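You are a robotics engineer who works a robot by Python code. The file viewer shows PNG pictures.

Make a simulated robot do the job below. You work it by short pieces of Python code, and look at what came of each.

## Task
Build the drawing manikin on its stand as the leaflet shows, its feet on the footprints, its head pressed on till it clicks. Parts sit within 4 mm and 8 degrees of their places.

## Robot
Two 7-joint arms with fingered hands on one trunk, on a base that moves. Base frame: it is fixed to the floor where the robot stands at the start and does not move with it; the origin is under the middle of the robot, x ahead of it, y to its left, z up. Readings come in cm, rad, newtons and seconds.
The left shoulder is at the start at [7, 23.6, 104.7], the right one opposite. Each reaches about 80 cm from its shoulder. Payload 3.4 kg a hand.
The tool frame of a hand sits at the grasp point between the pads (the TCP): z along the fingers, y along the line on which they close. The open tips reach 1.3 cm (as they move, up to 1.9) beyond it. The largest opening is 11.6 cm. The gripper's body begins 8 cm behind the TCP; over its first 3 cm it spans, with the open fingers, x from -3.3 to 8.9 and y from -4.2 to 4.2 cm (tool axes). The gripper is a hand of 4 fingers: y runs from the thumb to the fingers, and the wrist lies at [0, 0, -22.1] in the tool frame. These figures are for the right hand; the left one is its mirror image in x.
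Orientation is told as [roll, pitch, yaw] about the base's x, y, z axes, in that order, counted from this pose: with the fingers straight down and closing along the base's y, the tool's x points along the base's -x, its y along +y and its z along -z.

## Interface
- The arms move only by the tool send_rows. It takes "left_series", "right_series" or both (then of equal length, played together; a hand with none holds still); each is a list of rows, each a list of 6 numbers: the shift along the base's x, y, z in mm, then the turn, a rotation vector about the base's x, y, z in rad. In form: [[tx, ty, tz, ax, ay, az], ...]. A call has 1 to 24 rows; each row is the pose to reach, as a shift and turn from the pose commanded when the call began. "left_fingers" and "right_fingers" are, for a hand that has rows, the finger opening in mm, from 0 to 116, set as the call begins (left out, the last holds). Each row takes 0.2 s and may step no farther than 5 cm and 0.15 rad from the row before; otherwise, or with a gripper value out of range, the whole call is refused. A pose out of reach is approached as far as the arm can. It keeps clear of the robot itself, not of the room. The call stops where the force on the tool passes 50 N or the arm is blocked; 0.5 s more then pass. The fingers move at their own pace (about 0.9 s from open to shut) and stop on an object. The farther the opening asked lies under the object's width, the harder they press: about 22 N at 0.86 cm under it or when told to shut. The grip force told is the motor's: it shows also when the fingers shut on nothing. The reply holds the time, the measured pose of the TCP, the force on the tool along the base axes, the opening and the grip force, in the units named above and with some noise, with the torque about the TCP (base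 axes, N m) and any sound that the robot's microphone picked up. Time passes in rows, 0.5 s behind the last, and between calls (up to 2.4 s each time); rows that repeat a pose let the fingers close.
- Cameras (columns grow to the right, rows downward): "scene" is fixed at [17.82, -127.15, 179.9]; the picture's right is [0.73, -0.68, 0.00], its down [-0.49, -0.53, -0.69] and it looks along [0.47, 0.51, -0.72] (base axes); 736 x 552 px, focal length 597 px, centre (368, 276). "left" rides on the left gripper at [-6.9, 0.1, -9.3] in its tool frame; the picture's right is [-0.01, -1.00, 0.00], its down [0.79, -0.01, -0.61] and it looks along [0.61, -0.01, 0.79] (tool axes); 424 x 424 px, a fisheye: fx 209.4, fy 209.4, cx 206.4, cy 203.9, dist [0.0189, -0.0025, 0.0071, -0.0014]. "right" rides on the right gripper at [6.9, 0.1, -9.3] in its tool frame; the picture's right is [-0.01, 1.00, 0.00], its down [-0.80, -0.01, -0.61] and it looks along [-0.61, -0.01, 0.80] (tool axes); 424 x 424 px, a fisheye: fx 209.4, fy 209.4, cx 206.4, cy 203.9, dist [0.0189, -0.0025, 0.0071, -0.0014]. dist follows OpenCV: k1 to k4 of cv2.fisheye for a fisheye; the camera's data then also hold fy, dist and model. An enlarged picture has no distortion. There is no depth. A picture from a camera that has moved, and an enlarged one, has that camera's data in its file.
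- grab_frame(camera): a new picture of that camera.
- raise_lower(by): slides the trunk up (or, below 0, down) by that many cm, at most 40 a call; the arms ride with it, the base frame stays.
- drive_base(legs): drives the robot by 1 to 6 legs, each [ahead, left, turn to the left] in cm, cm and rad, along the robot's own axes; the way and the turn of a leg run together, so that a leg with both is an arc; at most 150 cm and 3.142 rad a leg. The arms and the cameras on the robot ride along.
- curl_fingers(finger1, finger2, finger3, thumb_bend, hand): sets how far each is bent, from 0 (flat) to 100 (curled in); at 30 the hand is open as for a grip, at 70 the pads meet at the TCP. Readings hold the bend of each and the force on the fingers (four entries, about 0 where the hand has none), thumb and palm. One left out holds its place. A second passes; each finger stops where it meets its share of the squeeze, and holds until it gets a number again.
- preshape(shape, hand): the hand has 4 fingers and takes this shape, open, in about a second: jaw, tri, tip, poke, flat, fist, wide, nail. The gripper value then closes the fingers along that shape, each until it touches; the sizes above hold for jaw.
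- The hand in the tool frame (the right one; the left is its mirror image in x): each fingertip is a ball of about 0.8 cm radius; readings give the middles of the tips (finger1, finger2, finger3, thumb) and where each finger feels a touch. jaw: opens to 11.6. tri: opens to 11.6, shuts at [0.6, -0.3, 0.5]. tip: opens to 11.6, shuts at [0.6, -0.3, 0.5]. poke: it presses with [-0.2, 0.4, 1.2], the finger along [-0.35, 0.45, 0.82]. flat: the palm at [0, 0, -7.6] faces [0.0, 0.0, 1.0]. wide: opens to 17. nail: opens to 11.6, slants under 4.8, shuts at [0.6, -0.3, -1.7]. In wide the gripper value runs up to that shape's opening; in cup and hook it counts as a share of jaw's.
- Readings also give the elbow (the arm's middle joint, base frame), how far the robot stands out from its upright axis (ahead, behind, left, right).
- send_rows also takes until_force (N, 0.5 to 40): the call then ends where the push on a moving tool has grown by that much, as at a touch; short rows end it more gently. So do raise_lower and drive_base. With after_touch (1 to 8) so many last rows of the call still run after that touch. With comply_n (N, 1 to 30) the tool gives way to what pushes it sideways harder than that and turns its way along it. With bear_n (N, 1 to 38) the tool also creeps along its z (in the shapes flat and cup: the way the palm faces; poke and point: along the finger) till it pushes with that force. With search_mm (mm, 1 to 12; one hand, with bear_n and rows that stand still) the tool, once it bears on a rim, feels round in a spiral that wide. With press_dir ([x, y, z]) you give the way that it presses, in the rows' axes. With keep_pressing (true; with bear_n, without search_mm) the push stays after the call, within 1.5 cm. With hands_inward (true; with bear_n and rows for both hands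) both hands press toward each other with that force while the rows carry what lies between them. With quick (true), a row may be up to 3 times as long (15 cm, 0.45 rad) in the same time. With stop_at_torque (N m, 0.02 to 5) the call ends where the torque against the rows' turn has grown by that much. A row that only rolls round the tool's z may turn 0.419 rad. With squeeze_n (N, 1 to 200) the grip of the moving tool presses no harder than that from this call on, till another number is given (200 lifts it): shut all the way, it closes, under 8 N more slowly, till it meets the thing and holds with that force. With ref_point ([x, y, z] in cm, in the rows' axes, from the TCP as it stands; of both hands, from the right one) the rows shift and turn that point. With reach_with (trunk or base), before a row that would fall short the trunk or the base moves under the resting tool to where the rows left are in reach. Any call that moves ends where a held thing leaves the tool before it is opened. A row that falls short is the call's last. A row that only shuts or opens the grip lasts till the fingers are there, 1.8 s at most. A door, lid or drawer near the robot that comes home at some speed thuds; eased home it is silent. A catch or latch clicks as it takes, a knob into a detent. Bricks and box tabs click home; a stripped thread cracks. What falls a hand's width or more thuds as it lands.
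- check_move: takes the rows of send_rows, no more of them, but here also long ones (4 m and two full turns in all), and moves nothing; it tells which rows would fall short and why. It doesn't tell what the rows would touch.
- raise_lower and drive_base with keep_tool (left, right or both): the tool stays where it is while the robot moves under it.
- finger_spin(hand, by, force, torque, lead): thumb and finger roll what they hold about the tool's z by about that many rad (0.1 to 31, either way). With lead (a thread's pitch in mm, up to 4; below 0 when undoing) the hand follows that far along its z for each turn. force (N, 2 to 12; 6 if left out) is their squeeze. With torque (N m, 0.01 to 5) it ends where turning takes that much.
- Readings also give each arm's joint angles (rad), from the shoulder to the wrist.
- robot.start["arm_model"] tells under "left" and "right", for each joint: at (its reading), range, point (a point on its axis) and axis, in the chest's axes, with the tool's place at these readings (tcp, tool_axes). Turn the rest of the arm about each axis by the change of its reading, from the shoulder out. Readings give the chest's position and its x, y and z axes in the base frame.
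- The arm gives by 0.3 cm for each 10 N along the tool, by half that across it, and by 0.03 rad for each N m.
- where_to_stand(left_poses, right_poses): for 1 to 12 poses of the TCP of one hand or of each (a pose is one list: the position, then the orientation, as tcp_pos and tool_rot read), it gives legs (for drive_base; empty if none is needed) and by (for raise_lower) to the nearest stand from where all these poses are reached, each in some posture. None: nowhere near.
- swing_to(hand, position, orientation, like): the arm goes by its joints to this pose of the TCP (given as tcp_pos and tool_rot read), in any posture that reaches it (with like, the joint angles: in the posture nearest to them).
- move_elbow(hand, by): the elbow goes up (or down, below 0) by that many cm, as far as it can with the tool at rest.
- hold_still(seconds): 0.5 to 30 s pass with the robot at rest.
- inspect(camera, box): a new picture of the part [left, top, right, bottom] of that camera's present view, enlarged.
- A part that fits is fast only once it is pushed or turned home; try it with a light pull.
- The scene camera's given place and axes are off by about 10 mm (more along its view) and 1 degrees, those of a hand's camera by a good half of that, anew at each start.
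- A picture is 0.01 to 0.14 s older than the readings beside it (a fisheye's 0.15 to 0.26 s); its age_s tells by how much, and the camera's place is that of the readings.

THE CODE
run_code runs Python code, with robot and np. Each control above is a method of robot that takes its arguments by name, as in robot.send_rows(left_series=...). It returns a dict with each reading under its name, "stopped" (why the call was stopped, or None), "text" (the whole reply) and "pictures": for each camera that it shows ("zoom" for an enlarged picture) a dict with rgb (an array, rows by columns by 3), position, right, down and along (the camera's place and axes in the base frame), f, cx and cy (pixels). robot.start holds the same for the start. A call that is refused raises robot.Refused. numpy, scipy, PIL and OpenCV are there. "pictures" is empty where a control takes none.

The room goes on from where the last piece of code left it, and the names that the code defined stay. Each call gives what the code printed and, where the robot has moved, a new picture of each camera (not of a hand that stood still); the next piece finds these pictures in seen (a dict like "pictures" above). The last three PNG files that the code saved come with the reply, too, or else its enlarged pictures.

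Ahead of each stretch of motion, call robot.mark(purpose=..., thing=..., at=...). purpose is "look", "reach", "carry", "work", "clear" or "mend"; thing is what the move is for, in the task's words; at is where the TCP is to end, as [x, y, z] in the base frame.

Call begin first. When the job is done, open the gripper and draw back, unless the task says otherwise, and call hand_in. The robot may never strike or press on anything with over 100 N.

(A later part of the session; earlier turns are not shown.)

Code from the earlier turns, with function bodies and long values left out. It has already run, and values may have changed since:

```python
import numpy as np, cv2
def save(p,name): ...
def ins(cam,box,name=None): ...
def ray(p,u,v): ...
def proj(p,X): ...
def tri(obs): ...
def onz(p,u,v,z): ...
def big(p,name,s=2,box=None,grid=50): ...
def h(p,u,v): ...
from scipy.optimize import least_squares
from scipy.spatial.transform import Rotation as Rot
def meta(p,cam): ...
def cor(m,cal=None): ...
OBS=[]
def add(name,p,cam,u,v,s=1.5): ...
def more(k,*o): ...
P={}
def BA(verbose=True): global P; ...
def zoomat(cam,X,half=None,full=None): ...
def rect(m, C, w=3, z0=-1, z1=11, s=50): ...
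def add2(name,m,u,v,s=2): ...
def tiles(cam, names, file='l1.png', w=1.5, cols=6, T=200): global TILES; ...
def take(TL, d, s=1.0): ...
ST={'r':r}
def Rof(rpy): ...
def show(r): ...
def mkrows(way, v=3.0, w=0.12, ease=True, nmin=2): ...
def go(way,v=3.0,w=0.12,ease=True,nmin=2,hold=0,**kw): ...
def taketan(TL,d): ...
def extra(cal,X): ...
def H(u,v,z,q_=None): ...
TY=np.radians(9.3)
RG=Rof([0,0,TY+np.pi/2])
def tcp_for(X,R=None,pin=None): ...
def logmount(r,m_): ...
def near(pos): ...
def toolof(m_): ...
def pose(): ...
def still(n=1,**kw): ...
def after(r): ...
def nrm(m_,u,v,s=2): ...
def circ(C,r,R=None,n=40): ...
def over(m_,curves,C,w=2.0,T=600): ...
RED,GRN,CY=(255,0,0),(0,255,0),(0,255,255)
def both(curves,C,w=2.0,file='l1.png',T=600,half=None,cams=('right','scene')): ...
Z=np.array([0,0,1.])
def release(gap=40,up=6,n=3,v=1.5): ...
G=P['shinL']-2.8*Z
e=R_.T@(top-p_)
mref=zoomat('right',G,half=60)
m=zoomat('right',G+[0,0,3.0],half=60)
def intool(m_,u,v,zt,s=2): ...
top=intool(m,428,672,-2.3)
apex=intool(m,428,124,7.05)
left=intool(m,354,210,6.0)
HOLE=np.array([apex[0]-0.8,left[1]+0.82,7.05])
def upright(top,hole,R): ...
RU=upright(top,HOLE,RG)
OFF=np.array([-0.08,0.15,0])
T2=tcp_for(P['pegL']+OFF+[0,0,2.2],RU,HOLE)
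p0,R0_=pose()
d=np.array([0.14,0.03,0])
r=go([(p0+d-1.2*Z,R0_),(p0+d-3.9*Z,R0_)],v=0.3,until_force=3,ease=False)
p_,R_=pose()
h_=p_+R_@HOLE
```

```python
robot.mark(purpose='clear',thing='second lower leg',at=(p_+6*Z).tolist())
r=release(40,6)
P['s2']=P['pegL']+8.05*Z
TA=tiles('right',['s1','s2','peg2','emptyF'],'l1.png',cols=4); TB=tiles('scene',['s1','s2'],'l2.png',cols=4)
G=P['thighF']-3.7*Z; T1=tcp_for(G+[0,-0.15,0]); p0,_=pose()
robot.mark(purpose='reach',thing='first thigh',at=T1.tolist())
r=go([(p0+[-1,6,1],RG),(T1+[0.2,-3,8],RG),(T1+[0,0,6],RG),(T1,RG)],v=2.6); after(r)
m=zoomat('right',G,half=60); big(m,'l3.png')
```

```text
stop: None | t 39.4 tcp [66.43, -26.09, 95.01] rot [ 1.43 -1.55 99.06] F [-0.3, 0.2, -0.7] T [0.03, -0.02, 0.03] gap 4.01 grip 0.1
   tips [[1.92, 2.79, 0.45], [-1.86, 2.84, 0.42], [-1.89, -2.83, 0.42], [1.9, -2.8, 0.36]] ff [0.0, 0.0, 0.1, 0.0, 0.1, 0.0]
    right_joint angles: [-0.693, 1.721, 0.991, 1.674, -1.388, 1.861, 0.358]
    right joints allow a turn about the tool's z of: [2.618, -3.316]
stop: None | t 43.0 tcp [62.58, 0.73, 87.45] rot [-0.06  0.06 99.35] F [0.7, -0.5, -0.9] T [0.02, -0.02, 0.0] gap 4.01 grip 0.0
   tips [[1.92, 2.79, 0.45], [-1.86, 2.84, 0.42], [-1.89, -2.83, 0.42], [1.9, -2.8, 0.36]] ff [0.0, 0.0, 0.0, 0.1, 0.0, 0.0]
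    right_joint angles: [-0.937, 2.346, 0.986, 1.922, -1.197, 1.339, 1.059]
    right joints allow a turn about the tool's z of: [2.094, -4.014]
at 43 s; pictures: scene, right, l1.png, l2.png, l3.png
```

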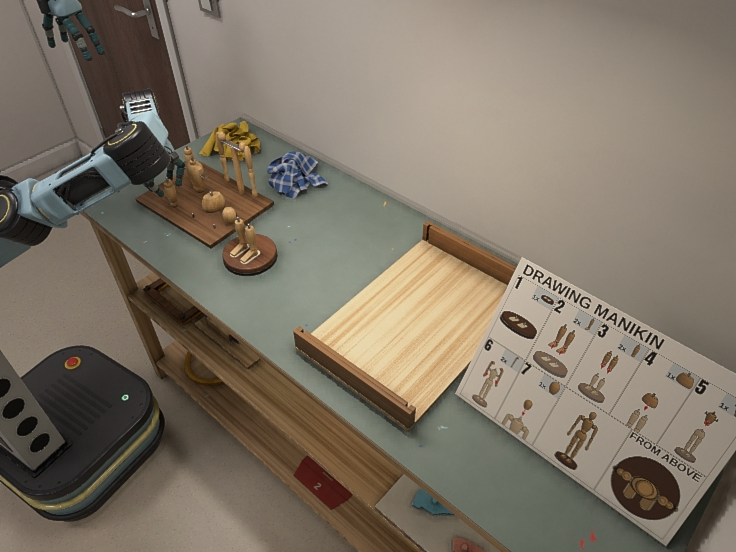

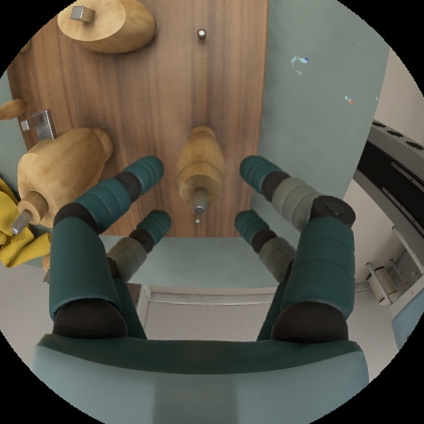

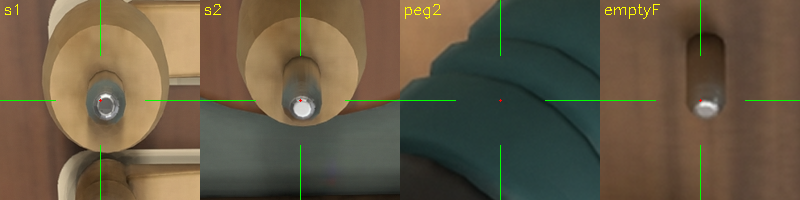

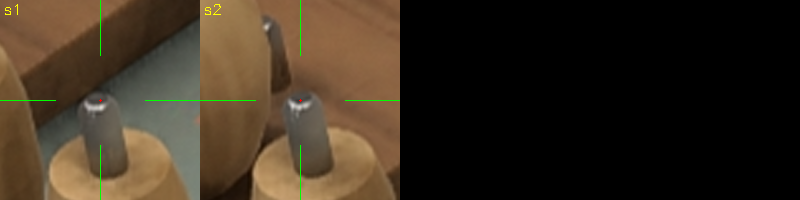

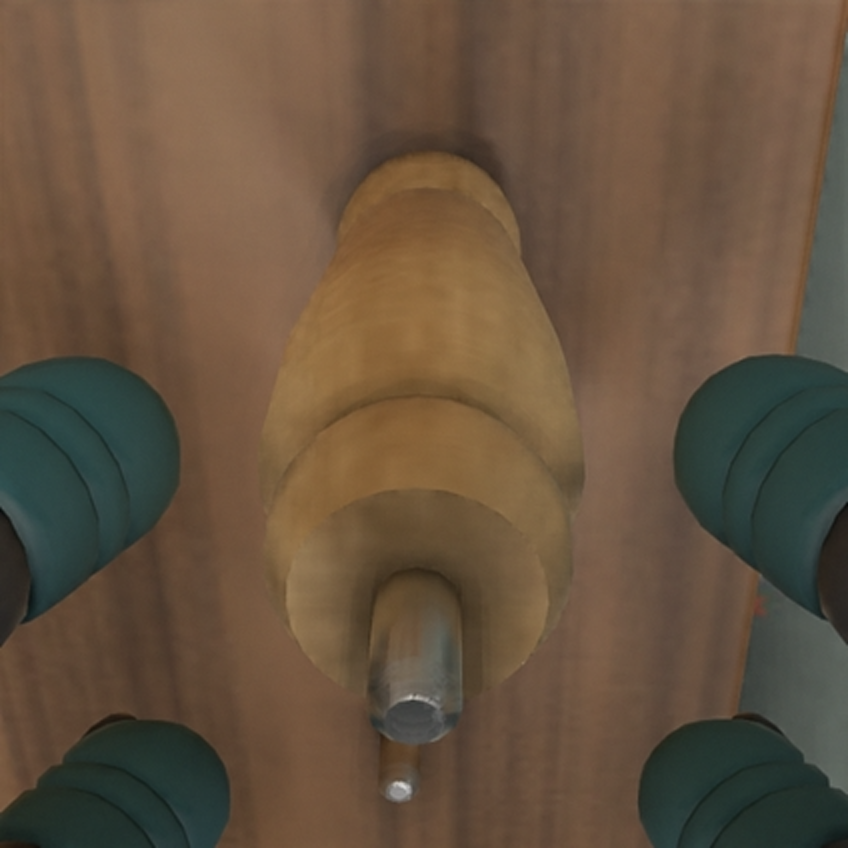

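```python
take(TA,dict(s1=(106,105),s2=(302,107))); take(TB,dict(s1=(95,99),s2=(298,99)),0.8)
for n in ('s1','s2'):
    o=[(cor(a[1]),a[2],a[3]) for a in OBS if a[0]==n]; print(n,tri(o),P[n]); P[n]=tri(o)[0]
p_,R_=pose(); zt=p_[2]-P['thighF'][2]; zb=zt+9.17
top=intool(m,415,716,zt); print('top',top,'knee apex',intool(m,430,151,zb-0.75),intool(m,339,230,zb-.9),intool(m,521,240,zb-.9))
d=R_@np.array([top[0]-1.95,top[1]+0.02,0]); print(d)
r=go([(p_+d,R_)],hold=3,right_fingers=0,squeeze_n=12); after(r)
p0,R0_=pose()
mref=zoomat('right',G,half=60); big(mref,'l1.png')
robot.mark(purpose='carry',thing='first thigh',at=tcp_for(P['s1']-1.3*Z,RG,[1.9,0,zb]).tolist())
r=go([(p0+[0,0,3.0],R0_)],v=0.7,until_force=6); after(r)
m=zoomat('right',G+[0,0,3.0],half=60); big(m,'l2.png')
```

```text
s1 (array([ 67.2 , -31.35,  91.6 ]), [0.02, 0.02]) [ 67.28 -31.38  91.56]
s2 (array([ 66.67, -27.72,  91.55]), [0.03, 0.03]) [ 66.7  -27.8   91.56]
top [ 1.91  0.08 -3.09] knee apex [2.94 0.07 5.33] [ 2.15 -0.93  5.18] [2.04 1.06 5.18]
[-0.1   0.02  0.  ]
stop: None | t 45.2 tcp [62.42, 0.86, 87.54] rot [-0.06  0.06 99.35] F [-0.5, 0.3, -0.2] T [0.01, -0.07, -0.01] gap 1.67 grip 10.3
   tips [[1.94, 1.83, 0.46], [-1.98, 0.74, 0.28], [-1.88, -0.3, 0.32], [1.9, -1.84, 0.47]] ff [9.2, 0.1, 0.0, 0.0, 9.2, 0.0]
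    right_mean force: [0.15, 0.05, -0.21]
    right_touch: [[1.71, 1.31, 0.4], -, -, [1.74, -1.29, 0.42]]
    right_joint angles: [-0.935, 2.346, 0.986, 1.925, -1.197, 1.339, 1.063]
    right joints allow a turn about the tool's z of: [2.094, -4.014]
stop: None | t 47.0 tcp [62.45, 0.56, 90.42] rot [-0.06  0.06 99.35] F [0.4, 0.0, 0.6] T [0.0, 0.03, 0.01] gap 1.7 grip 10.3
   tips [[1.94, 1.83, 0.46], [-1.98, 0.74, 0.28], [-1.9, -0.47, 0.33], [1.9, -1.84, 0.47]] ff [9.1, 0.0, 0.0, 0.0, 9.2, 0.0]
    right_touch: [[1.66, 1.28, 0.39], -, -, [1.72, -1.37, 0.43]]
    right_joint angles: [-0.883, 2.347, 1.007, 1.904, -1.143, 1.396, 1.042]
    right joints allow a turn about the tool's z of: [2.094, -4.014]
at 47 s; pictures: scene, right, l1.png, l2.png
```

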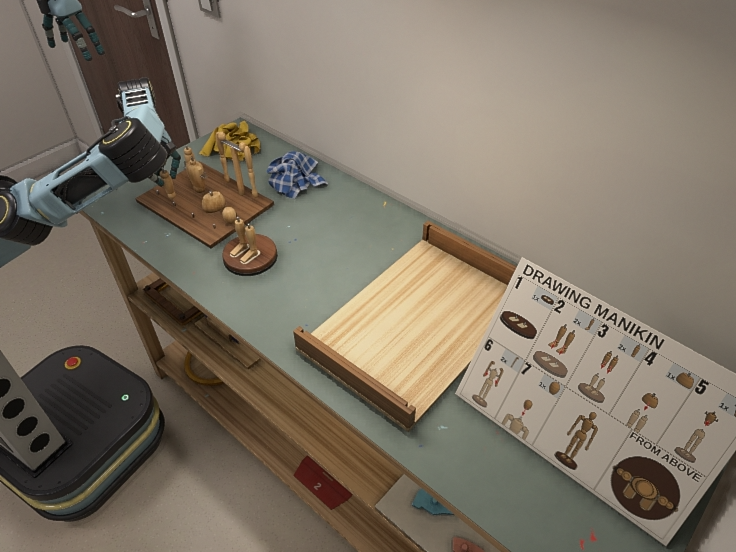

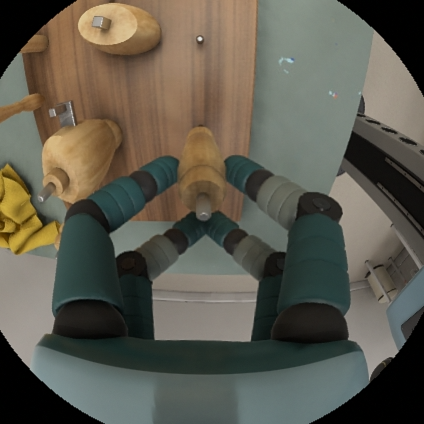

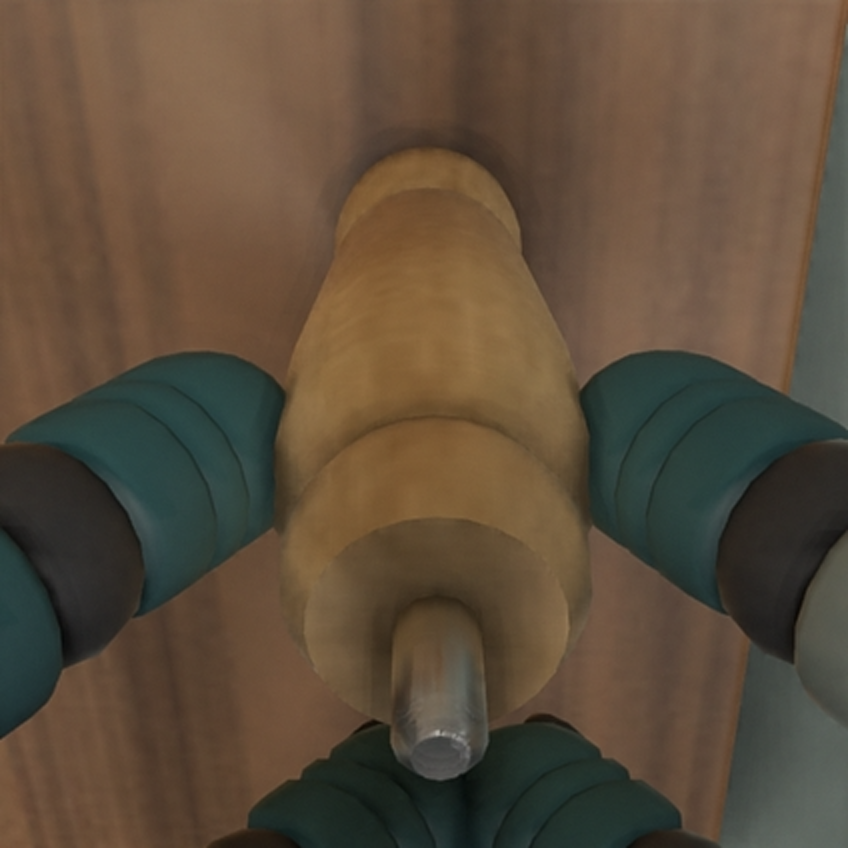

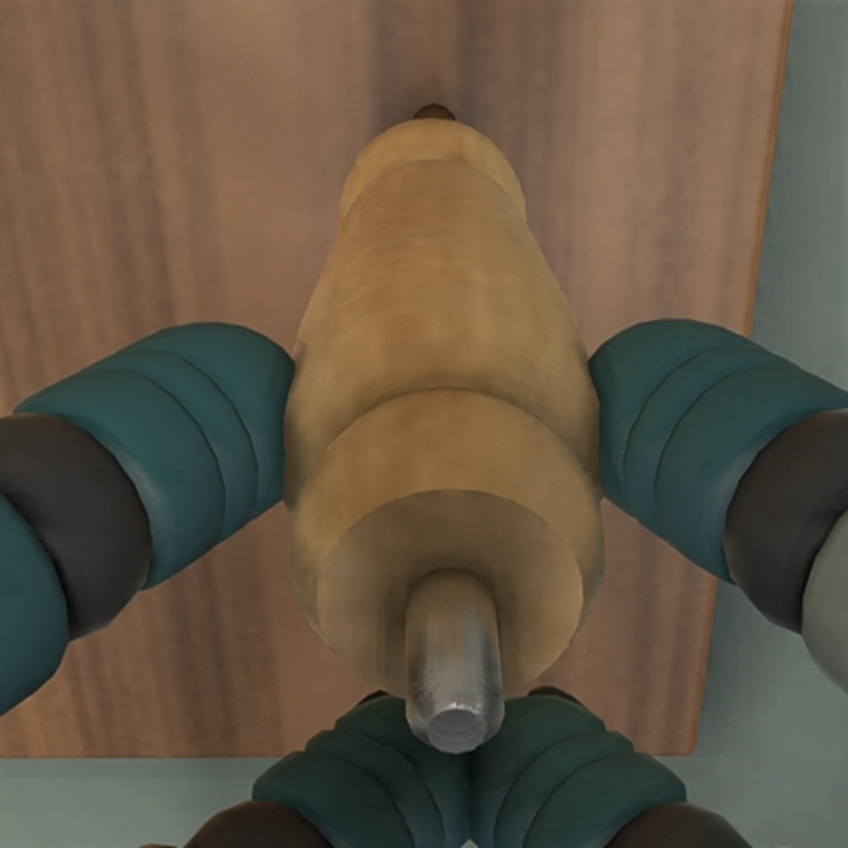

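```python
zt=-3.1; zb=zt+9.17
top=intool(m,457,725,zt); ap=intool(m,434,118,zb-.75); l_,r_=intool(m,340,205,zb-.9),intool(m,526,212,zb-.9); print(top,ap,l_,r_)
k=np.array([ap[0]-1.01,(l_[1]+r_[1])/2,zb-.85]); HOLE=k+(k-top)*.85/(k[2]-top[2]); print(HOLE)
RU=upright(top,HOLE,RG)
T2=tcp_for(P['s1']+[0,0,2.4],RU,HOLE); p0,_=pose(); print(T2)
r=go([(p0+[0,-1,4],RG),(T2+[-2,18,1.5],RU),(T2+[0,3,1.2],RU),(T2,RU)],v=2.8); after(r)
p_,R_=pose(); h_=p_+R_@HOLE; print(p_,T2,'hole',h_)
def kneeview(h_,peg):
    both([(circ(h_+.85*Z,.98),RED),(circ(h_,.6),CY),(circ(peg-1.3*Z,.92),GRN),(circ(peg,.17,n=16),GRN)],h_-1.2*Z,w=2.8)
kneeview(h_,P['s1'])
```

```text
[ 1.59  0.23 -3.1 ] [ 2.9  -0.05  5.32] [ 2.02 -1.08  5.17] [1.94 0.95 5.17]
[ 1.92 -0.1   6.07]
lean deg [ 1.65  2.38 -0.  ]
[ 67.05 -29.65 100.13]
stop: None | t 50.5 tcp [67.22, -29.39, 100.28] rot [ 1.89 -2.12 99.24] F [0.5, 0.3, -0.8] T [0.0, 0.04, 0.02] gap 1.65 grip 11.7
   tips [[1.85, 1.73, 0.41], [-1.91, 0.66, 0.33], [-1.9, -0.47, 0.33], [1.9, -1.84, 0.47]] ff [10.4, 0.0, 0.1, 0.0, 10.3, 0.0]
    right_touch: [[1.72, 1.24, 0.4], -, -, [1.64, -1.27, 0.39]]
    right_joint angles: [-0.571, 1.799, 0.949, 1.473, -1.358, 1.969, 0.22]
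    right joints allow a turn about the tool's z of: [2.793, -3.142]
[ 67.08 -29.47 100.2 ] [ 67.05 -29.65 100.13] hole [ 67.27 -31.15  94.06]
at 51 s; pictures: scene, right, l1.png
```

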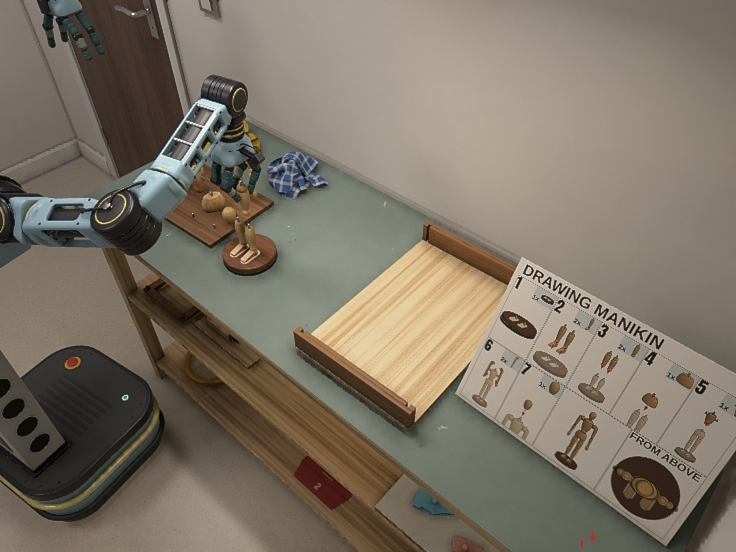

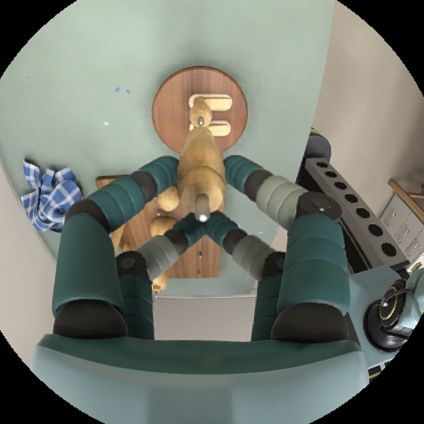

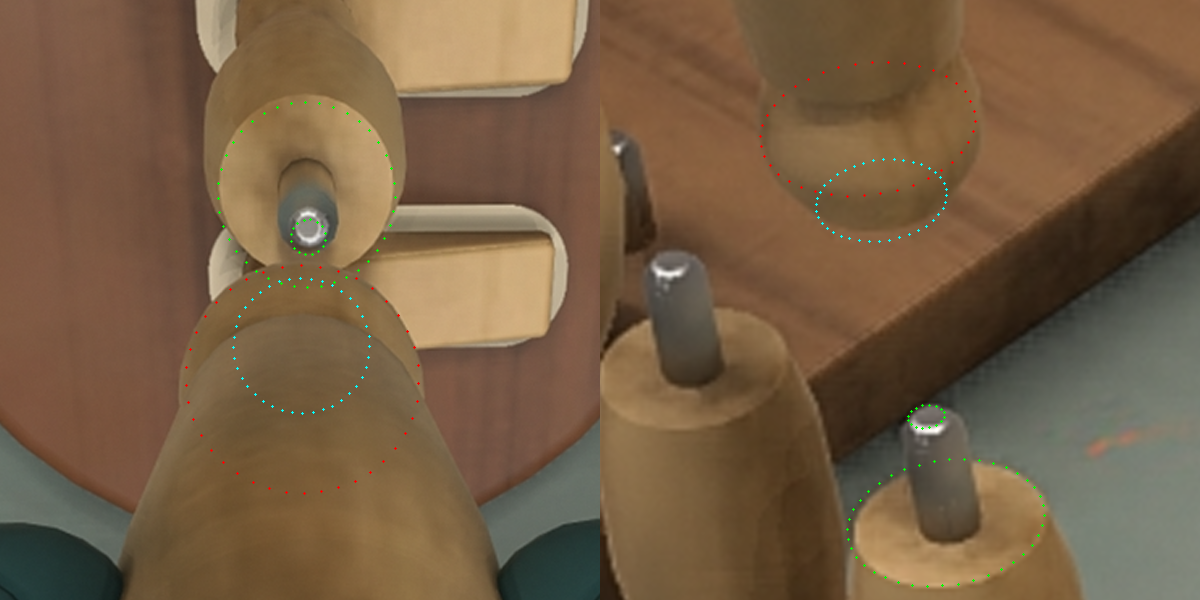

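```python
p0,R0_=pose(); d=np.array([-0.06,-0.27,0])
r=go([(p0+d-1.3*Z,R0_),(p0+d-3.95*Z,R0_)],v=0.3,until_force=3,ease=False)
after(r); p_,R_=pose(); h_=p_+R_@HOLE; print(p_,'hole',h_)
both([(circ(h_,.6),RED)],h_,w=4.5,half=55)
```

```text
stop: None | t 54.0 tcp [66.99, -29.75, 96.25] rot [ 1.78 -2.01 99.18] F [-0.6, 0.4, -0.6] T [-0.05, 0.0, 0.01] gap 1.65 grip 11.9
   tips [[1.85, 1.73, 0.41], [-1.91, 0.66, 0.33], [-1.9, -0.47, 0.33], [1.9, -1.84, 0.47]] ff [10.3, 0.0, 0.0, 0.0, 10.4, 0.1]
    right_touch: [[1.74, 1.19, 0.44], -, -, [1.68, -1.26, 0.46]]
    right_joint angles: [-0.588, 1.726, 0.902, 1.552, -1.401, 1.899, 0.229]
    right joints allow a turn about the tool's z of: [2.793, -3.142]
[ 67.1  -29.68  96.29] hole [ 67.28 -31.37  90.16]
at 54 s; pictures: scene, right, l1.png
```

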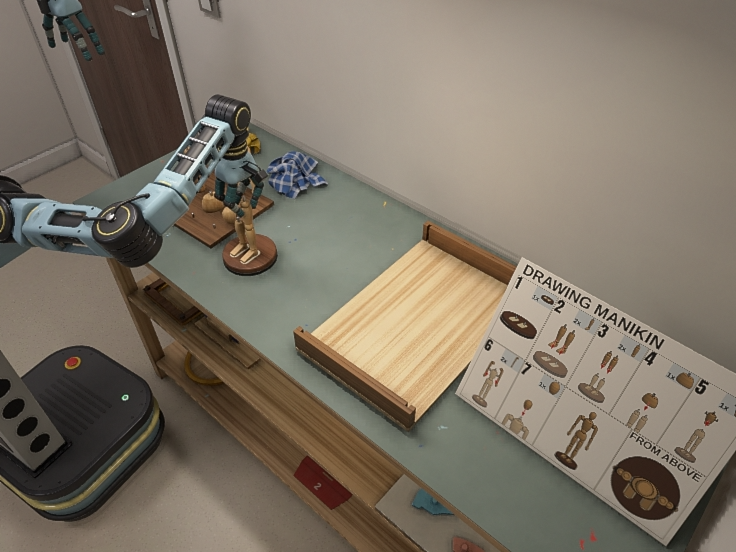

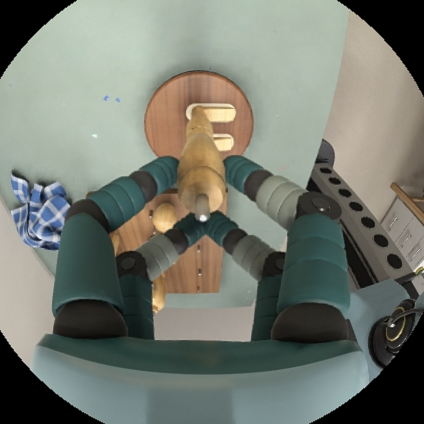

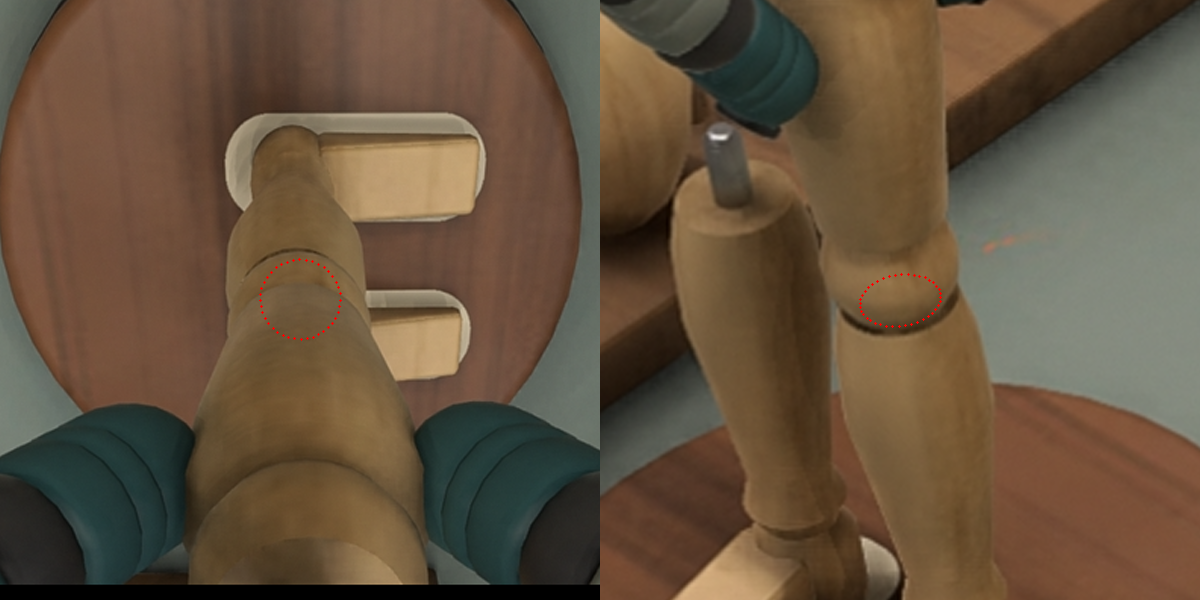

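```python
robot.mark(purpose='clear',thing='first thigh',at=(p_+7*Z).tolist())
r=still(3,right_fingers=42)
r=robot.raise_lower(by=7); ST['r']=r; show(r); after(r)
P['t1']=P['s1']+7.87*Z
TA=tiles('right',['t1','s2'],'l1.png',cols=4); TB=tiles('scene',['t1','s2'],'l2.png',cols=4)
G=P['thighB']-3.7*Z; T1=tcp_for(G+[0,-0.15,0]); p0,_=pose()
way=[(p0+[0,6,0],RG),(T1+[-3,-6,13],RG),(T1+[0,0,8],RG),(T1,RG)]
print(robot.check_move(right_series=mkrows(way))['text'])
```

```text
stop: None | t 55.5 tcp [67.06, -29.79, 96.24] rot [ 1.78 -2.01 99.18] F [1.1, -0.4, -0.2] T [-0.01, 0.04, 0.01] gap 4.31 grip 0.0
   tips [[1.9, 2.97, 0.47], [-1.9, 2.79, 0.41], [-1.96, -2.82, 0.38], [1.92, -2.95, 0.36]] ff [0.1, 0.0, 0.1, 0.0, 0.1, 0.0]
    right_mean force: [-0.04, -0.02, 0.02]
    right_joint angles: [-0.588, 1.724, 0.902, 1.55, -1.401, 1.901, 0.225]
    right joints allow a turn about the tool's z of: [2.793, -3.142]
stop: None | t 56.9 tcp [67.07, -29.66, 103.31] rot [ 1.72 -1.89 99.24] F [0.4, 0.0, 0.5] T [-0.01, 0.03, 0.01] gap 4.31 grip 0.1
   tips [[1.9, 2.97, 0.47], [-1.9, 2.79, 0.41], [-1.96, -2.82, 0.38], [1.92, -2.95, 0.36]] ff [0.0, 0.0, 0.1, 0.1, 0.0, 0.0]
    right_joint angles: [-0.653, 1.716, 0.972, 1.555, -1.415, 1.906, 0.229]
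right hand would fall short: row 14, 15, 16, 17, 18, 19, 20, 21 (row 14: joint 1, 2 at its end (1 is at the shoulder); short by 0.5 cm and 0.0 rad; another posture of the arm reaches the last pose; with reach_with the robot looks for a place from which the rows are in reach)
right fingertips at the last pose, as now bent (base frame): [[71.0, 7.8, 86.9], [70.5, 11.6, 87.0], [76.0, 12.5, 86.9], [76.7, 8.8, 86.9]]
at 57 s; pictures: scene, right, left, l1.png, l2.png
```

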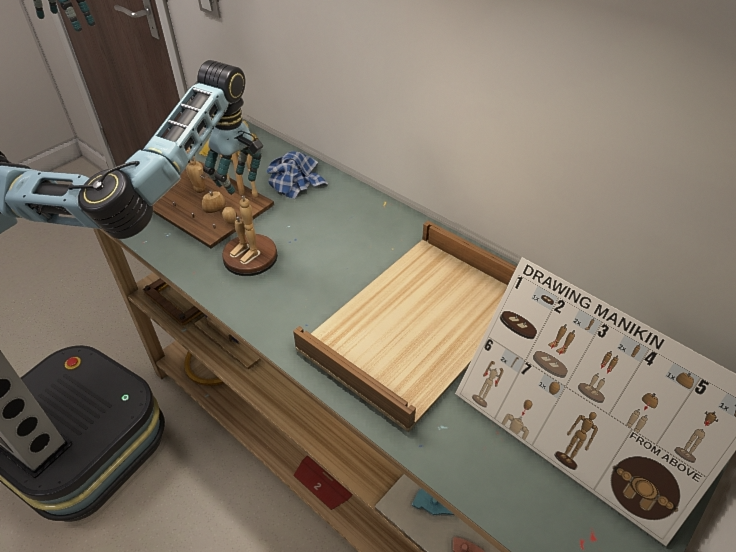

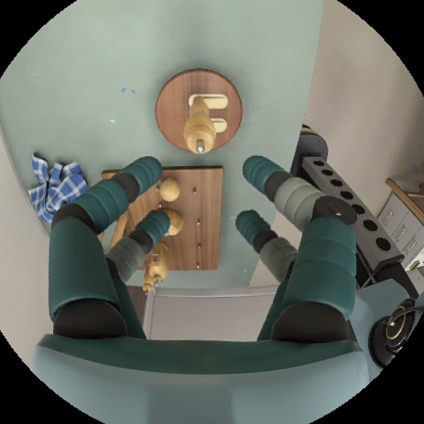

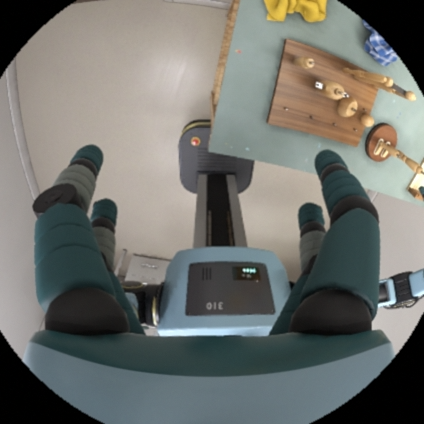

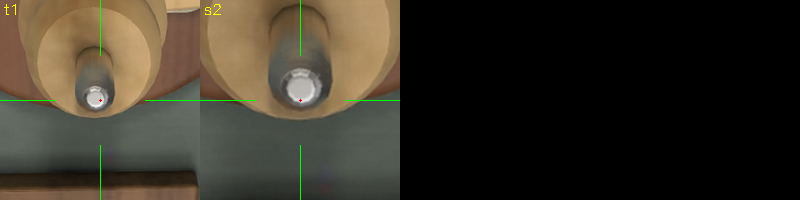

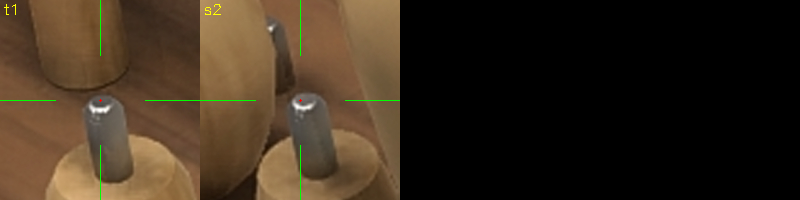

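```python
take(TA,dict(t1=(95,97))); take(TB,dict(t1=(101,102)),0.8)
P['t1']=tri([(cor(a[1]),a[2],a[3]) for a in OBS if a[0]=='t1'])[0]; print(P['t1'])
AM=robot.start['arm_model']['right']; LIM=np.array(AM['range'])
def FK(q,chest,CA):
    R=np.eye(3); t=np.zeros(3); pts_=[]
    for i in range(7):
        a=np.array(AM['axis'][i]); c=np.array(AM['point'][i]); pts_.append(chest+CA@(R@c+t))
        Ri=Rot.from_rotvec(a/np.linalg.norm(a)*(q[i]-AM['at'][i])).as_matrix()
        t=R@(c-Ri@c)+t; R=R@Ri
    return chest+CA@(R@np.array(AM['tcp'])+t), CA@R@np.array(AM['tool_axes']).T, pts_
ch=np.array(r['chest position']); CA=np.array(r['chest axes']).T; q0=np.array(r['right_joint angles'])
print(FK(q0,ch,CA)[0],r['right_tcp_pos'],ch,r['right_elbow'])
def IK(p,R,q,chest,CA,wm=0.3):
    def f(q):
        a,b,_=FK(q,chest,CA); mg=np.minimum(q-LIM[:,0],LIM[:,1]-q)
        return np.r_[(a-p),30*Rot.from_matrix(b@R.T).as_rotvec(),wm*np.maximum(0,0.3-mg)]
    s=least_squares(f,np.clip(q,LIM[:,0]+1e-3,LIM[:,1]-1e-3),bounds=(LIM[:,0],LIM[:,1]),max_nfev=60)
    return s.x,np.linalg.norm(s.fun[:6]),np.minimum(s.x-LIM[:,0],LIM[:,1]-s.x).min()
for nm,T in dict(thighB=T1,thighB_up=T1+8*Z).items():
  for dz in (-7,0,10):
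    for seed in (np.array([-1,2.4,1.1,1.3,-1.2,1.5,1.1]),np.array([1.9,0.4,-1.6,1,-1,1.6,1.]),np.array([1.0,0.3,-1.,1,-1.5,1.8,1.])):
        q,e,mg=IK(T,RG,seed,ch+dz*Z,CA); print(nm,dz,q,round(e,2),round(mg,2),FK(q,ch+dz*Z,CA)[2][3])
```

```text
[ 67.26 -31.32  99.38]
[ 66.84 -29.62 103.36] [67.07, -29.66, 103.31] [ 15.02   7.11 111.8 ] [39.66, -38.22, 115.82]
thighB -7 [-1.15  2.57  1.13  1.48 -1.21  1.32  0.9 ] 5.0 0.0 [ 53.09 -20.02 113.57]
thighB -7 [ 1.76  0.38 -1.74  1.13 -1.37  1.56  0.84] 0.0 0.45 [ 54.92 -13.99 109.3 ]
thighB -7 [ 1.58  0.38 -1.43  1.13 -1.62  1.71  0.85] 0.0 0.3 [ 55.28 -13.94 105.52]
thighB 0 [-1.15  2.57  0.96  1.55 -1.21  1.11  0.91] 6.22 0.0 [ 53.19 -20.2  120.13]
thighB 0 [ 1.64  0.38 -1.76  1.14 -1.44  1.44  0.85] 0.0 0.56 [ 55.27 -14.01 112.97]
thighB 0 [ 1.4   0.38 -1.35  1.14 -1.78  1.64  0.84] 0.0 0.36 [ 55.01 -14.01 107.87]
thighB 10 [-1.15  2.57  0.74  1.66 -1.23  0.83  0.94] 9.78 0.0 [ 53.27 -20.55 129.61]
thighB 10 [ 1.45  0.32 -1.8   1.03 -1.53  1.29  0.82] 0.0 0.72 [ 54.99 -12.52 117.94]
thighB 10 [ 1.32  0.33 -1.56  1.03 -1.74  1.39  0.81] 0.0 0.61 [ 54.5  -12.94 115.28]
thighB_up -7 [-1.15  2.57  1.34  1.39 -1.24  1.54  0.89] 4.91 0.0 [ 52.92 -19.89 114.12]
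thighB_up -7 [ 1.9   0.32 -1.74  1.02 -1.27  1.69  0.79] 0.0 0.32 [ 53.99 -12.82 113.09]
thighB_up -7 [ 1.88  0.33 -1.69  1.02 -1.31  1.71  0.8 ] 0.0 0.3 [ 54.13 -12.85 112.64]
thighB_up 0 [-1.15  2.57  1.16  1.47 -1.21  1.35  0.9 ] 4.91 0.0 [ 53.07 -20.   120.64]
thighB_up 0 [ 1.78  0.37 -1.74  1.12 -1.36  1.57  0.84] 0.0 0.43 [ 54.84 -13.92 116.77]
thighB_up 0 [ 1.62  0.38 -1.46  1.12 -1.59  1.71  0.85] 0.0 0.3 [ 55.24 -13.89 113.42]
thighB_up 10 [-1.15  2.57  0.91  1.57 -1.21  1.05  0.92] 6.77 0.0 [ 53.21 -20.27 130.01]
thighB_up 10 [ 1.6   0.37 -1.77  1.13 -1.46  1.41  0.85] 0.0 0.6 [ 55.29 -13.85 122.  ]
thighB_up 10 [ 1.4   0.38 -1.42  1.13 -1.76  1.58  0.84] 0.0 0.42 [ 54.98 -14.03 117.64]
at 57 s; pictures: none, as the robot has not moved
```

```python
def sim(T,seed,verbose=False):
    q,e,mg=IK(np.array(T,float),RG,np.array(seed),ch,CA,wm=0.1)
    pa=[FK(q0+(q-q0)*s,ch,CA) for s in np.linspace(0,1,11)]
    X=np.array([a[0] for a in pa]); tilt=[np.degrees(np.arccos(-a[1][2,2])) for a in pa]
    print(T,q,round(e,2),'minz',X[:,2].min().round(1),'maxz',X[:,2].max().round(1),'maxx',X[:,0].max().round(1),'tilt',np.round(max(tilt)),'elbow',pa[-1][2][3])
    if verbose: print(np.c_[X,tilt])
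    return q
for T in ([67,-22,107],[65,-10,107],[66,0,106],[72,9,104]):
    for seed in ([2.4,1.2,-2.2,1.6,-1.3,1.8,.5],[2.0,1.0,-1.9,1.6,-1.3,1.8,.5]): sim(T,seed,T[1] in(-22,9) and seed[0]==2.4)
```

```text
code34:5: RuntimeWarning: invalid value encountered in arccos
  X=np.array([a[0] for a in pa]); tilt=[np.degrees(np.arccos(-a[1][2,2])) for a in pa]
[67, -22, 107] [ 2.62  1.23 -2.3   1.64 -1.25  1.83  0.43] 0.0 minz 99.4 maxz 107.0 maxx 67.3 tilt 16.0 elbow [ 41.38 -36.06 120.46]
[[ 66.84 -29.62 103.36   2.5 ]
 [ 65.83 -31.06 102.81   4.33]
 [ 65.17 -31.26 101.69   7.53]
 [ 65.01 -30.19 100.47  11.08]
 [ 65.31 -28.09  99.6   14.06]
 [ 65.87 -25.41  99.38  15.74]
 [ 66.45 -22.75  99.89  15.62]
 [ 66.93 -20.69 101.04  13.56]
 [ 67.22 -19.7  102.69   9.81]
 [ 67.29 -20.1  104.72   5.  ]
 [ 67.   -22.   107.      nan]]
[67, -22, 107] [ 2.45  1.27 -2.09  1.64 -1.31  1.89  0.45] 0.0 minz 100.1 maxz 107.0 maxx 67.2 tilt 14.0 elbow [ 42.01 -36.2  118.96]
[65, -10, 107] [ 2.48  1.02 -2.16  1.76 -1.1   1.71  0.75] 0.0 minz 98.5 maxz 107.0 maxx 66.8 tilt 23.0 elbow [ 44.59 -31.99 123.73]
[65, -10, 107] [ 2.48  1.02 -2.15  1.76 -1.1   1.71  0.75] 0.0 minz 98.6 maxz 107.0 maxx 66.8 tilt 23.0 elbow [ 44.6 -32.  123.7]
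[66, 0, 106] [ 2.31  0.73 -2.05  1.63 -1.04  1.6   0.88] 0.0 minz 96.1 maxz 106.0 maxx 67.0 tilt 33.0 elbow [ 48.67 -24.97 125.77]
[66, 0, 106] [ 2.15  0.78 -1.82  1.63 -1.16  1.71  0.94] 0.0 minz 96.4 maxz 106.0 maxx 67.1 tilt 30.0 elbow [ 50.08 -25.47 122.88]
[72, 9, 104] [ 2.14  0.33 -2.07  1.14 -0.97  1.56  0.77] 0.0 minz 90.1 maxz 104.0 maxx 72.0 tilt 47.0 elbow [ 51.95 -13.94 124.93]
[[ 66.84 -29.62 103.36   2.5 ]
 [ 65.55 -31.79  99.84  11.61]
 [ 65.25 -30.43  95.58  22.56]
 [ 66.05 -25.66  91.98  33.25]
 [ 67.38 -18.34  90.13  41.88]
 [ 68.36  -9.83  90.34  46.81]
 [ 68.46  -1.63  92.03  46.82]
 [ 67.92   4.96  94.28  41.5 ]
 [ 67.73   9.1   96.56  31.26]
 [ 68.99  10.44  99.33  17.06]
 [ 72.     9.   104.      nan]]
[72, 9, 104] [ 2.01  0.38 -1.83  1.14 -1.17  1.66  0.83] 0.0 minz 90.1 maxz 104.0 maxx 72.0 tilt 42.0 elbow [ 53.2  -14.69 122.28]
at 57 s; pictures: none, as the robot has not moved
```

```python
qs=q0.copy()
for A,B in (([64,-20,106],[64,-12,107]),([63,-20,105],[63,-15,106]),([60,-20,105],[60,-12,105]),([64,-22,105],[64,-18,106])):
    q0,e,mg=IK(np.array(A,float),RG,qs,ch,CA,wm=0.0); print('start',q0)
    for seed in ([2.4,1.2,-2.2,1.6,-1.3,1.8,.5],[2.0,1.2,-1.7,1.6,-1.4,1.9,.5]): sim(B,seed,A[1]==-20 and A[0]==64)
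```

```text
start [-0.62  1.81  1.01  1.81 -1.28  1.88  0.57]
[64, -12, 107] [ 2.59  1.07 -2.27  1.81 -1.09  1.71  0.72] 0.0 minz 101.3 maxz 107.0 maxx 64.0 tilt nan elbow [ 42.97 -33.39 123.69]
[[ 64.   -20.   106.      nan]
 [ 63.3  -22.53 105.41   3.43]
 [ 62.75 -23.37 104.13   8.55]
 [ 62.58 -22.39 102.69  14.14]
 [ 62.75 -19.89 101.64  18.96]
 [ 63.   -16.49 101.28  21.88]
 [ 63.13 -13.02 101.62  22.14]
 [ 63.13 -10.29 102.42  19.5 ]
 [ 63.19  -8.96 103.53  14.31]
 [ 63.51  -9.47 104.99   7.41]
 [ 64.   -12.   107.      nan]]
[64, -12, 107] [ 2.51  1.1  -2.16  1.81 -1.13  1.75  0.74] 0.0 minz 101.5 maxz 107.0 maxx 64.0 tilt nan elbow [ 43.47 -33.59 122.65]
[[ 64.   -20.   106.      nan]
 [ 63.31 -22.56 105.51   3.06]
 [ 62.75 -23.55 104.35   7.74]
 [ 62.56 -22.83 102.98  12.94]
 [ 62.7  -20.64 101.92  17.5 ]
 [ 62.99 -17.53 101.5   20.4 ]
 [ 63.19 -14.23 101.75  20.87]
 [ 63.27 -11.49 102.52  18.61]
 [ 63.35  -9.94 103.63  13.86]
 [ 63.6  -10.04 105.08   7.31]
 [ 64.   -12.   107.      nan]]
start [-0.62  1.77  1.01  1.87 -1.29  1.88  0.59]
[63, -15, 106] [ 2.63  1.2  -2.28  1.88 -1.16  1.76  0.69] 0.0 minz 101.4 maxz 106.0 maxx 63.0 tilt nan elbow [ 41.57 -35.59 121.33]
[63, -15, 106] [ 2.63  1.2  -2.28  1.88 -1.16  1.76  0.69] 0.0 minz 101.4 maxz 106.0 maxx 63.0 tilt nan elbow [ 41.57 -35.59 121.33]
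start [-0.52  1.68  0.97  1.99 -1.29  1.93  0.66]
[60, -12, 105] [ 2.64  1.19 -2.27  2.02 -1.13  1.72  0.83] 0.0 minz 102.1 maxz 105.0 maxx 60.0 tilt nan elbow [ 41.5  -35.56 121.48]
[60, -12, 105] [ 2.64  1.19 -2.27  2.02 -1.13  1.72  0.83] 0.0 minz 102.1 maxz 105.0 maxx 60.0 tilt nan elbow [ 41.5  -35.56 121.48]
start [-0.6   1.75  0.98  1.81 -1.33  1.89  0.52]
[64, -18, 106] [ 2.64  1.25 -2.29  1.82 -1.21  1.8   0.6 ] 0.0 minz 101.3 maxz 106.0 maxx 64.0 tilt nan elbow [ 41.02 -36.39 120.18]
[64, -18, 106] [ 2.54  1.28 -2.17  1.82 -1.24  1.84  0.62] 0.0 minz 101.6 maxz 106.0 maxx 64.0 tilt nan elbow [ 41.42 -36.47 119.27]
at 57 s; pictures: none, as the robot has not moved
```

```python
G=P['thighB']-3.7*Z; T1=tcp_for(G+[0,-0.1,0])
robot.mark(purpose='reach',thing='second thigh',at=T1.tolist())
r=go([([62,-17,106],RG)],v=3)
q0=np.array(r['right_joint angles']); ch=np.array(r['chest position']); CA=np.array(r['chest axes']).T
qB=sim([63,-9,107],[2.4,1.2,-2.1,1.8,-1.2,1.8,.7])
r=robot.swing_to(hand='right',position=[63,-9,107],orientation=[0,0,float(TY+np.pi/2)],like=qB.tolist()); ST['r']=r; show(r); after(r)
way=[(T1+[-4,-5,16],RG),(T1+[0,0,9],RG),(T1,RG)]
print(robot.check_move(right_series=mkrows(way))['text'])
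```

```text
stop: None | t 58.6 tcp [61.83, -16.86, 106.14] rot [ 0.11  0.   99.18] F [0.1, 1.0, -0.4] T [0.01, -0.01, -0.01] gap 4.31 grip 0.0
   tips [[1.9, 2.97, 0.47], [-1.9, 2.79, 0.41], [-1.96, -2.82, 0.38], [1.92, -2.95, 0.36]] ff [0.0, 0.1, 0.0, 0.0, 0.1, 0.0]
    right_joint angles: [-0.567, 1.838, 0.981, 1.923, -1.211, 1.854, 0.702]
    right joints allow a turn about the tool's z of: [2.269, -3.665]
[63, -9, 107] [ 2.5   1.03 -2.14  1.84 -1.08  1.71  0.82] 0.0 minz 102.2 maxz 107.0 maxx 63.0 tilt nan elbow [ 44.2  -32.38 123.69]
stop: None | t 63.0 tcp [63.08, -8.98, 106.97] rot [ 0.   -0.11 99.29] F [-0.2, 0.3, 0.0] T [0.01, 0.02, 0.02] gap 4.31 grip 0.1
   tips [[1.9, 2.97, 0.47], [-1.9, 2.79, 0.41], [-1.96, -2.82, 0.38], [1.92, -2.95, 0.36]] ff [0.1, 0.0, 0.1, 0.1, 0.0, 0.0]
    right_joint angles: [2.428, 1.056, -2.042, 1.845, -1.112, 1.749, 0.84]
every row is in reach
right fingertips at the last pose, as now bent (base frame): [[71.0, 7.9, 86.9], [70.4, 11.6, 87.0], [76.0, 12.5, 87.0], [76.7, 8.8, 87.0]]
at 63 s; pictures: scene, right
```

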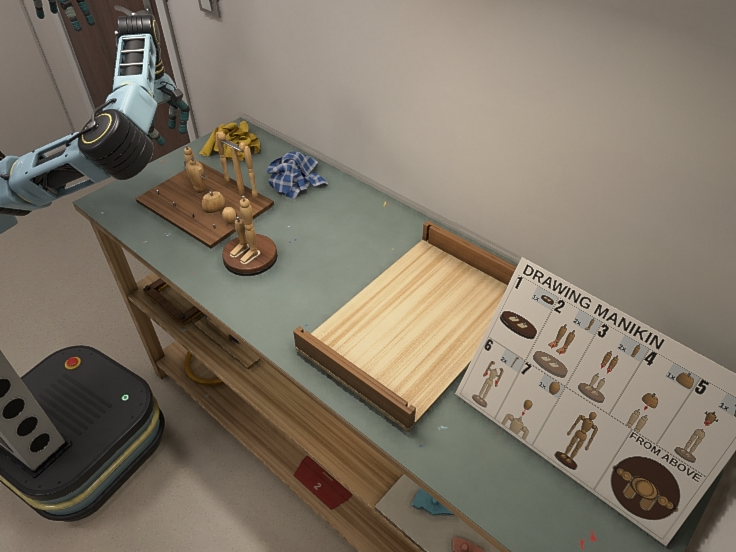

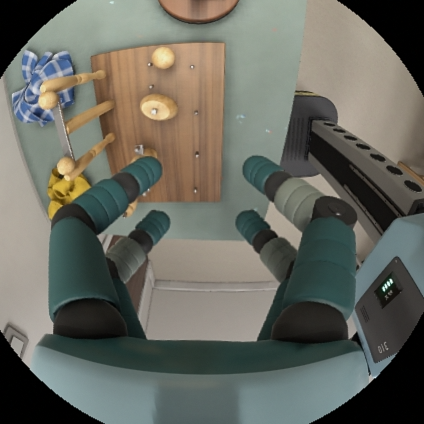

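```python
VP=zoomat('right',P['pelvis']-2*Z,half=35); VA=zoomat('right',P['ballL'],half=35); VB=zoomat('right',P['ballR'],half=35); VH=zoomat('right',P['headtop'],half=35)
r=go([(T1+[-4,-5,15],RG),(T1+[-0.5,-0.5,9],RG),(T1+[0,0,6],RG)],v=2.8); after(r)
TA=tiles('right',['thighB','neck','shL','shR','ballL','upL'],'l1.png',cols=6)
big(VP,'l2.png')
```

```text
stop: None | t 66.5 tcp [73.45, 10.34, 93.5] rot [ 0.    0.   99.29] F [0.2, -0.1, -0.7] T [0.0, 0.0, 0.01] gap 4.31 grip 0.1
   tips [[1.9, 2.97, 0.47], [-1.96, 2.94, 0.39], [-1.96, -2.82, 0.38], [1.92, -2.95, 0.36]] ff [0.1, 0.1, 0.1, 0.1, 0.0, 0.0]
    right_joint angles: [1.925, 0.323, -2.058, 1.147, -1.108, 1.393, 0.806]
    right joints allow a turn about the tool's z of: [2.269, -3.84]
Traceback (most recent call last):
  File "code37", line 4, in <module>
    TA=tiles('right',['thighB','neck','shL','shR','ballL','upL'],'l1.png',cols=6)
  File "code12", line 11, in tiles
    X=P[n]; m=zoomat(cam,X,full=full); q=cor(m); u,v=proj(q,X)[0]
              ~~~~~~^^^^^^^^^^^^^^^^^
  File "code8", line 11, in zoomat
    p=ins(cam,box); m=meta(p,cam); m['rgb']=np.asarray(p['rgb']).astype(np.uint8); return m
  File "code1", line 7, in ins
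    r=robot.inspect(camera=cam,box=box)
Refused: the box must be [left, top, right, bottom]
at 67 s; pictures: scene, right, 312_zoom.png, 313_zoom.png, 314_zoom.png
```

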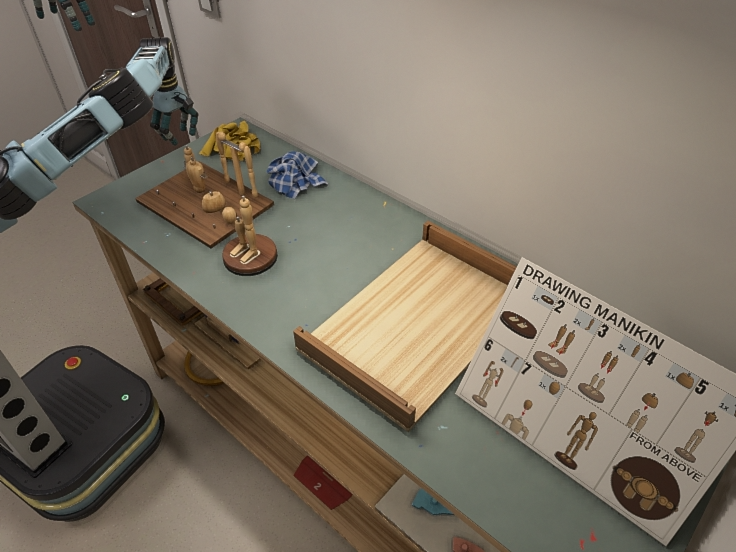

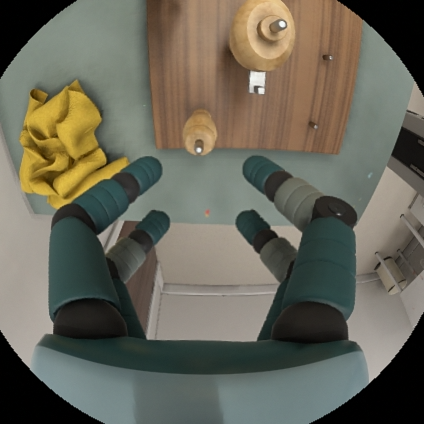

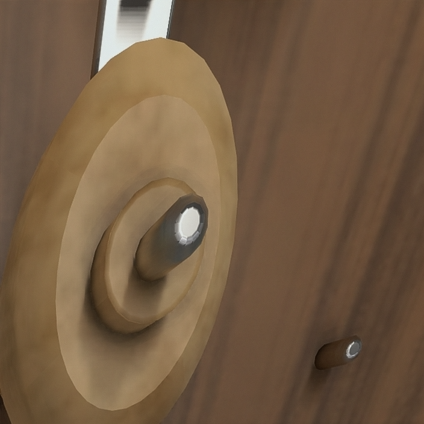

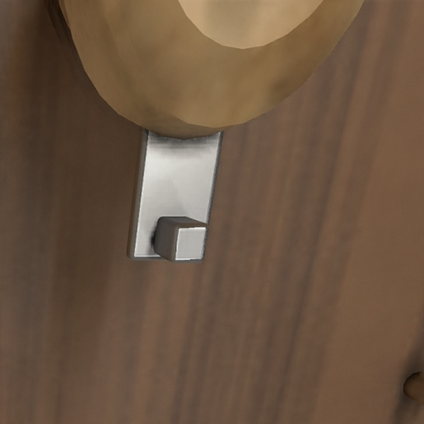

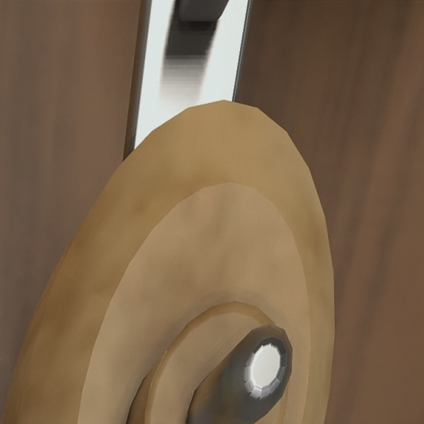

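```python
TA=tiles('right',['thighB','neck','shL'],'l1.png',cols=3,T=300)
big(VP,'l2.png')
```

```text
at 67 s; pictures: l1.png, l2.png
```

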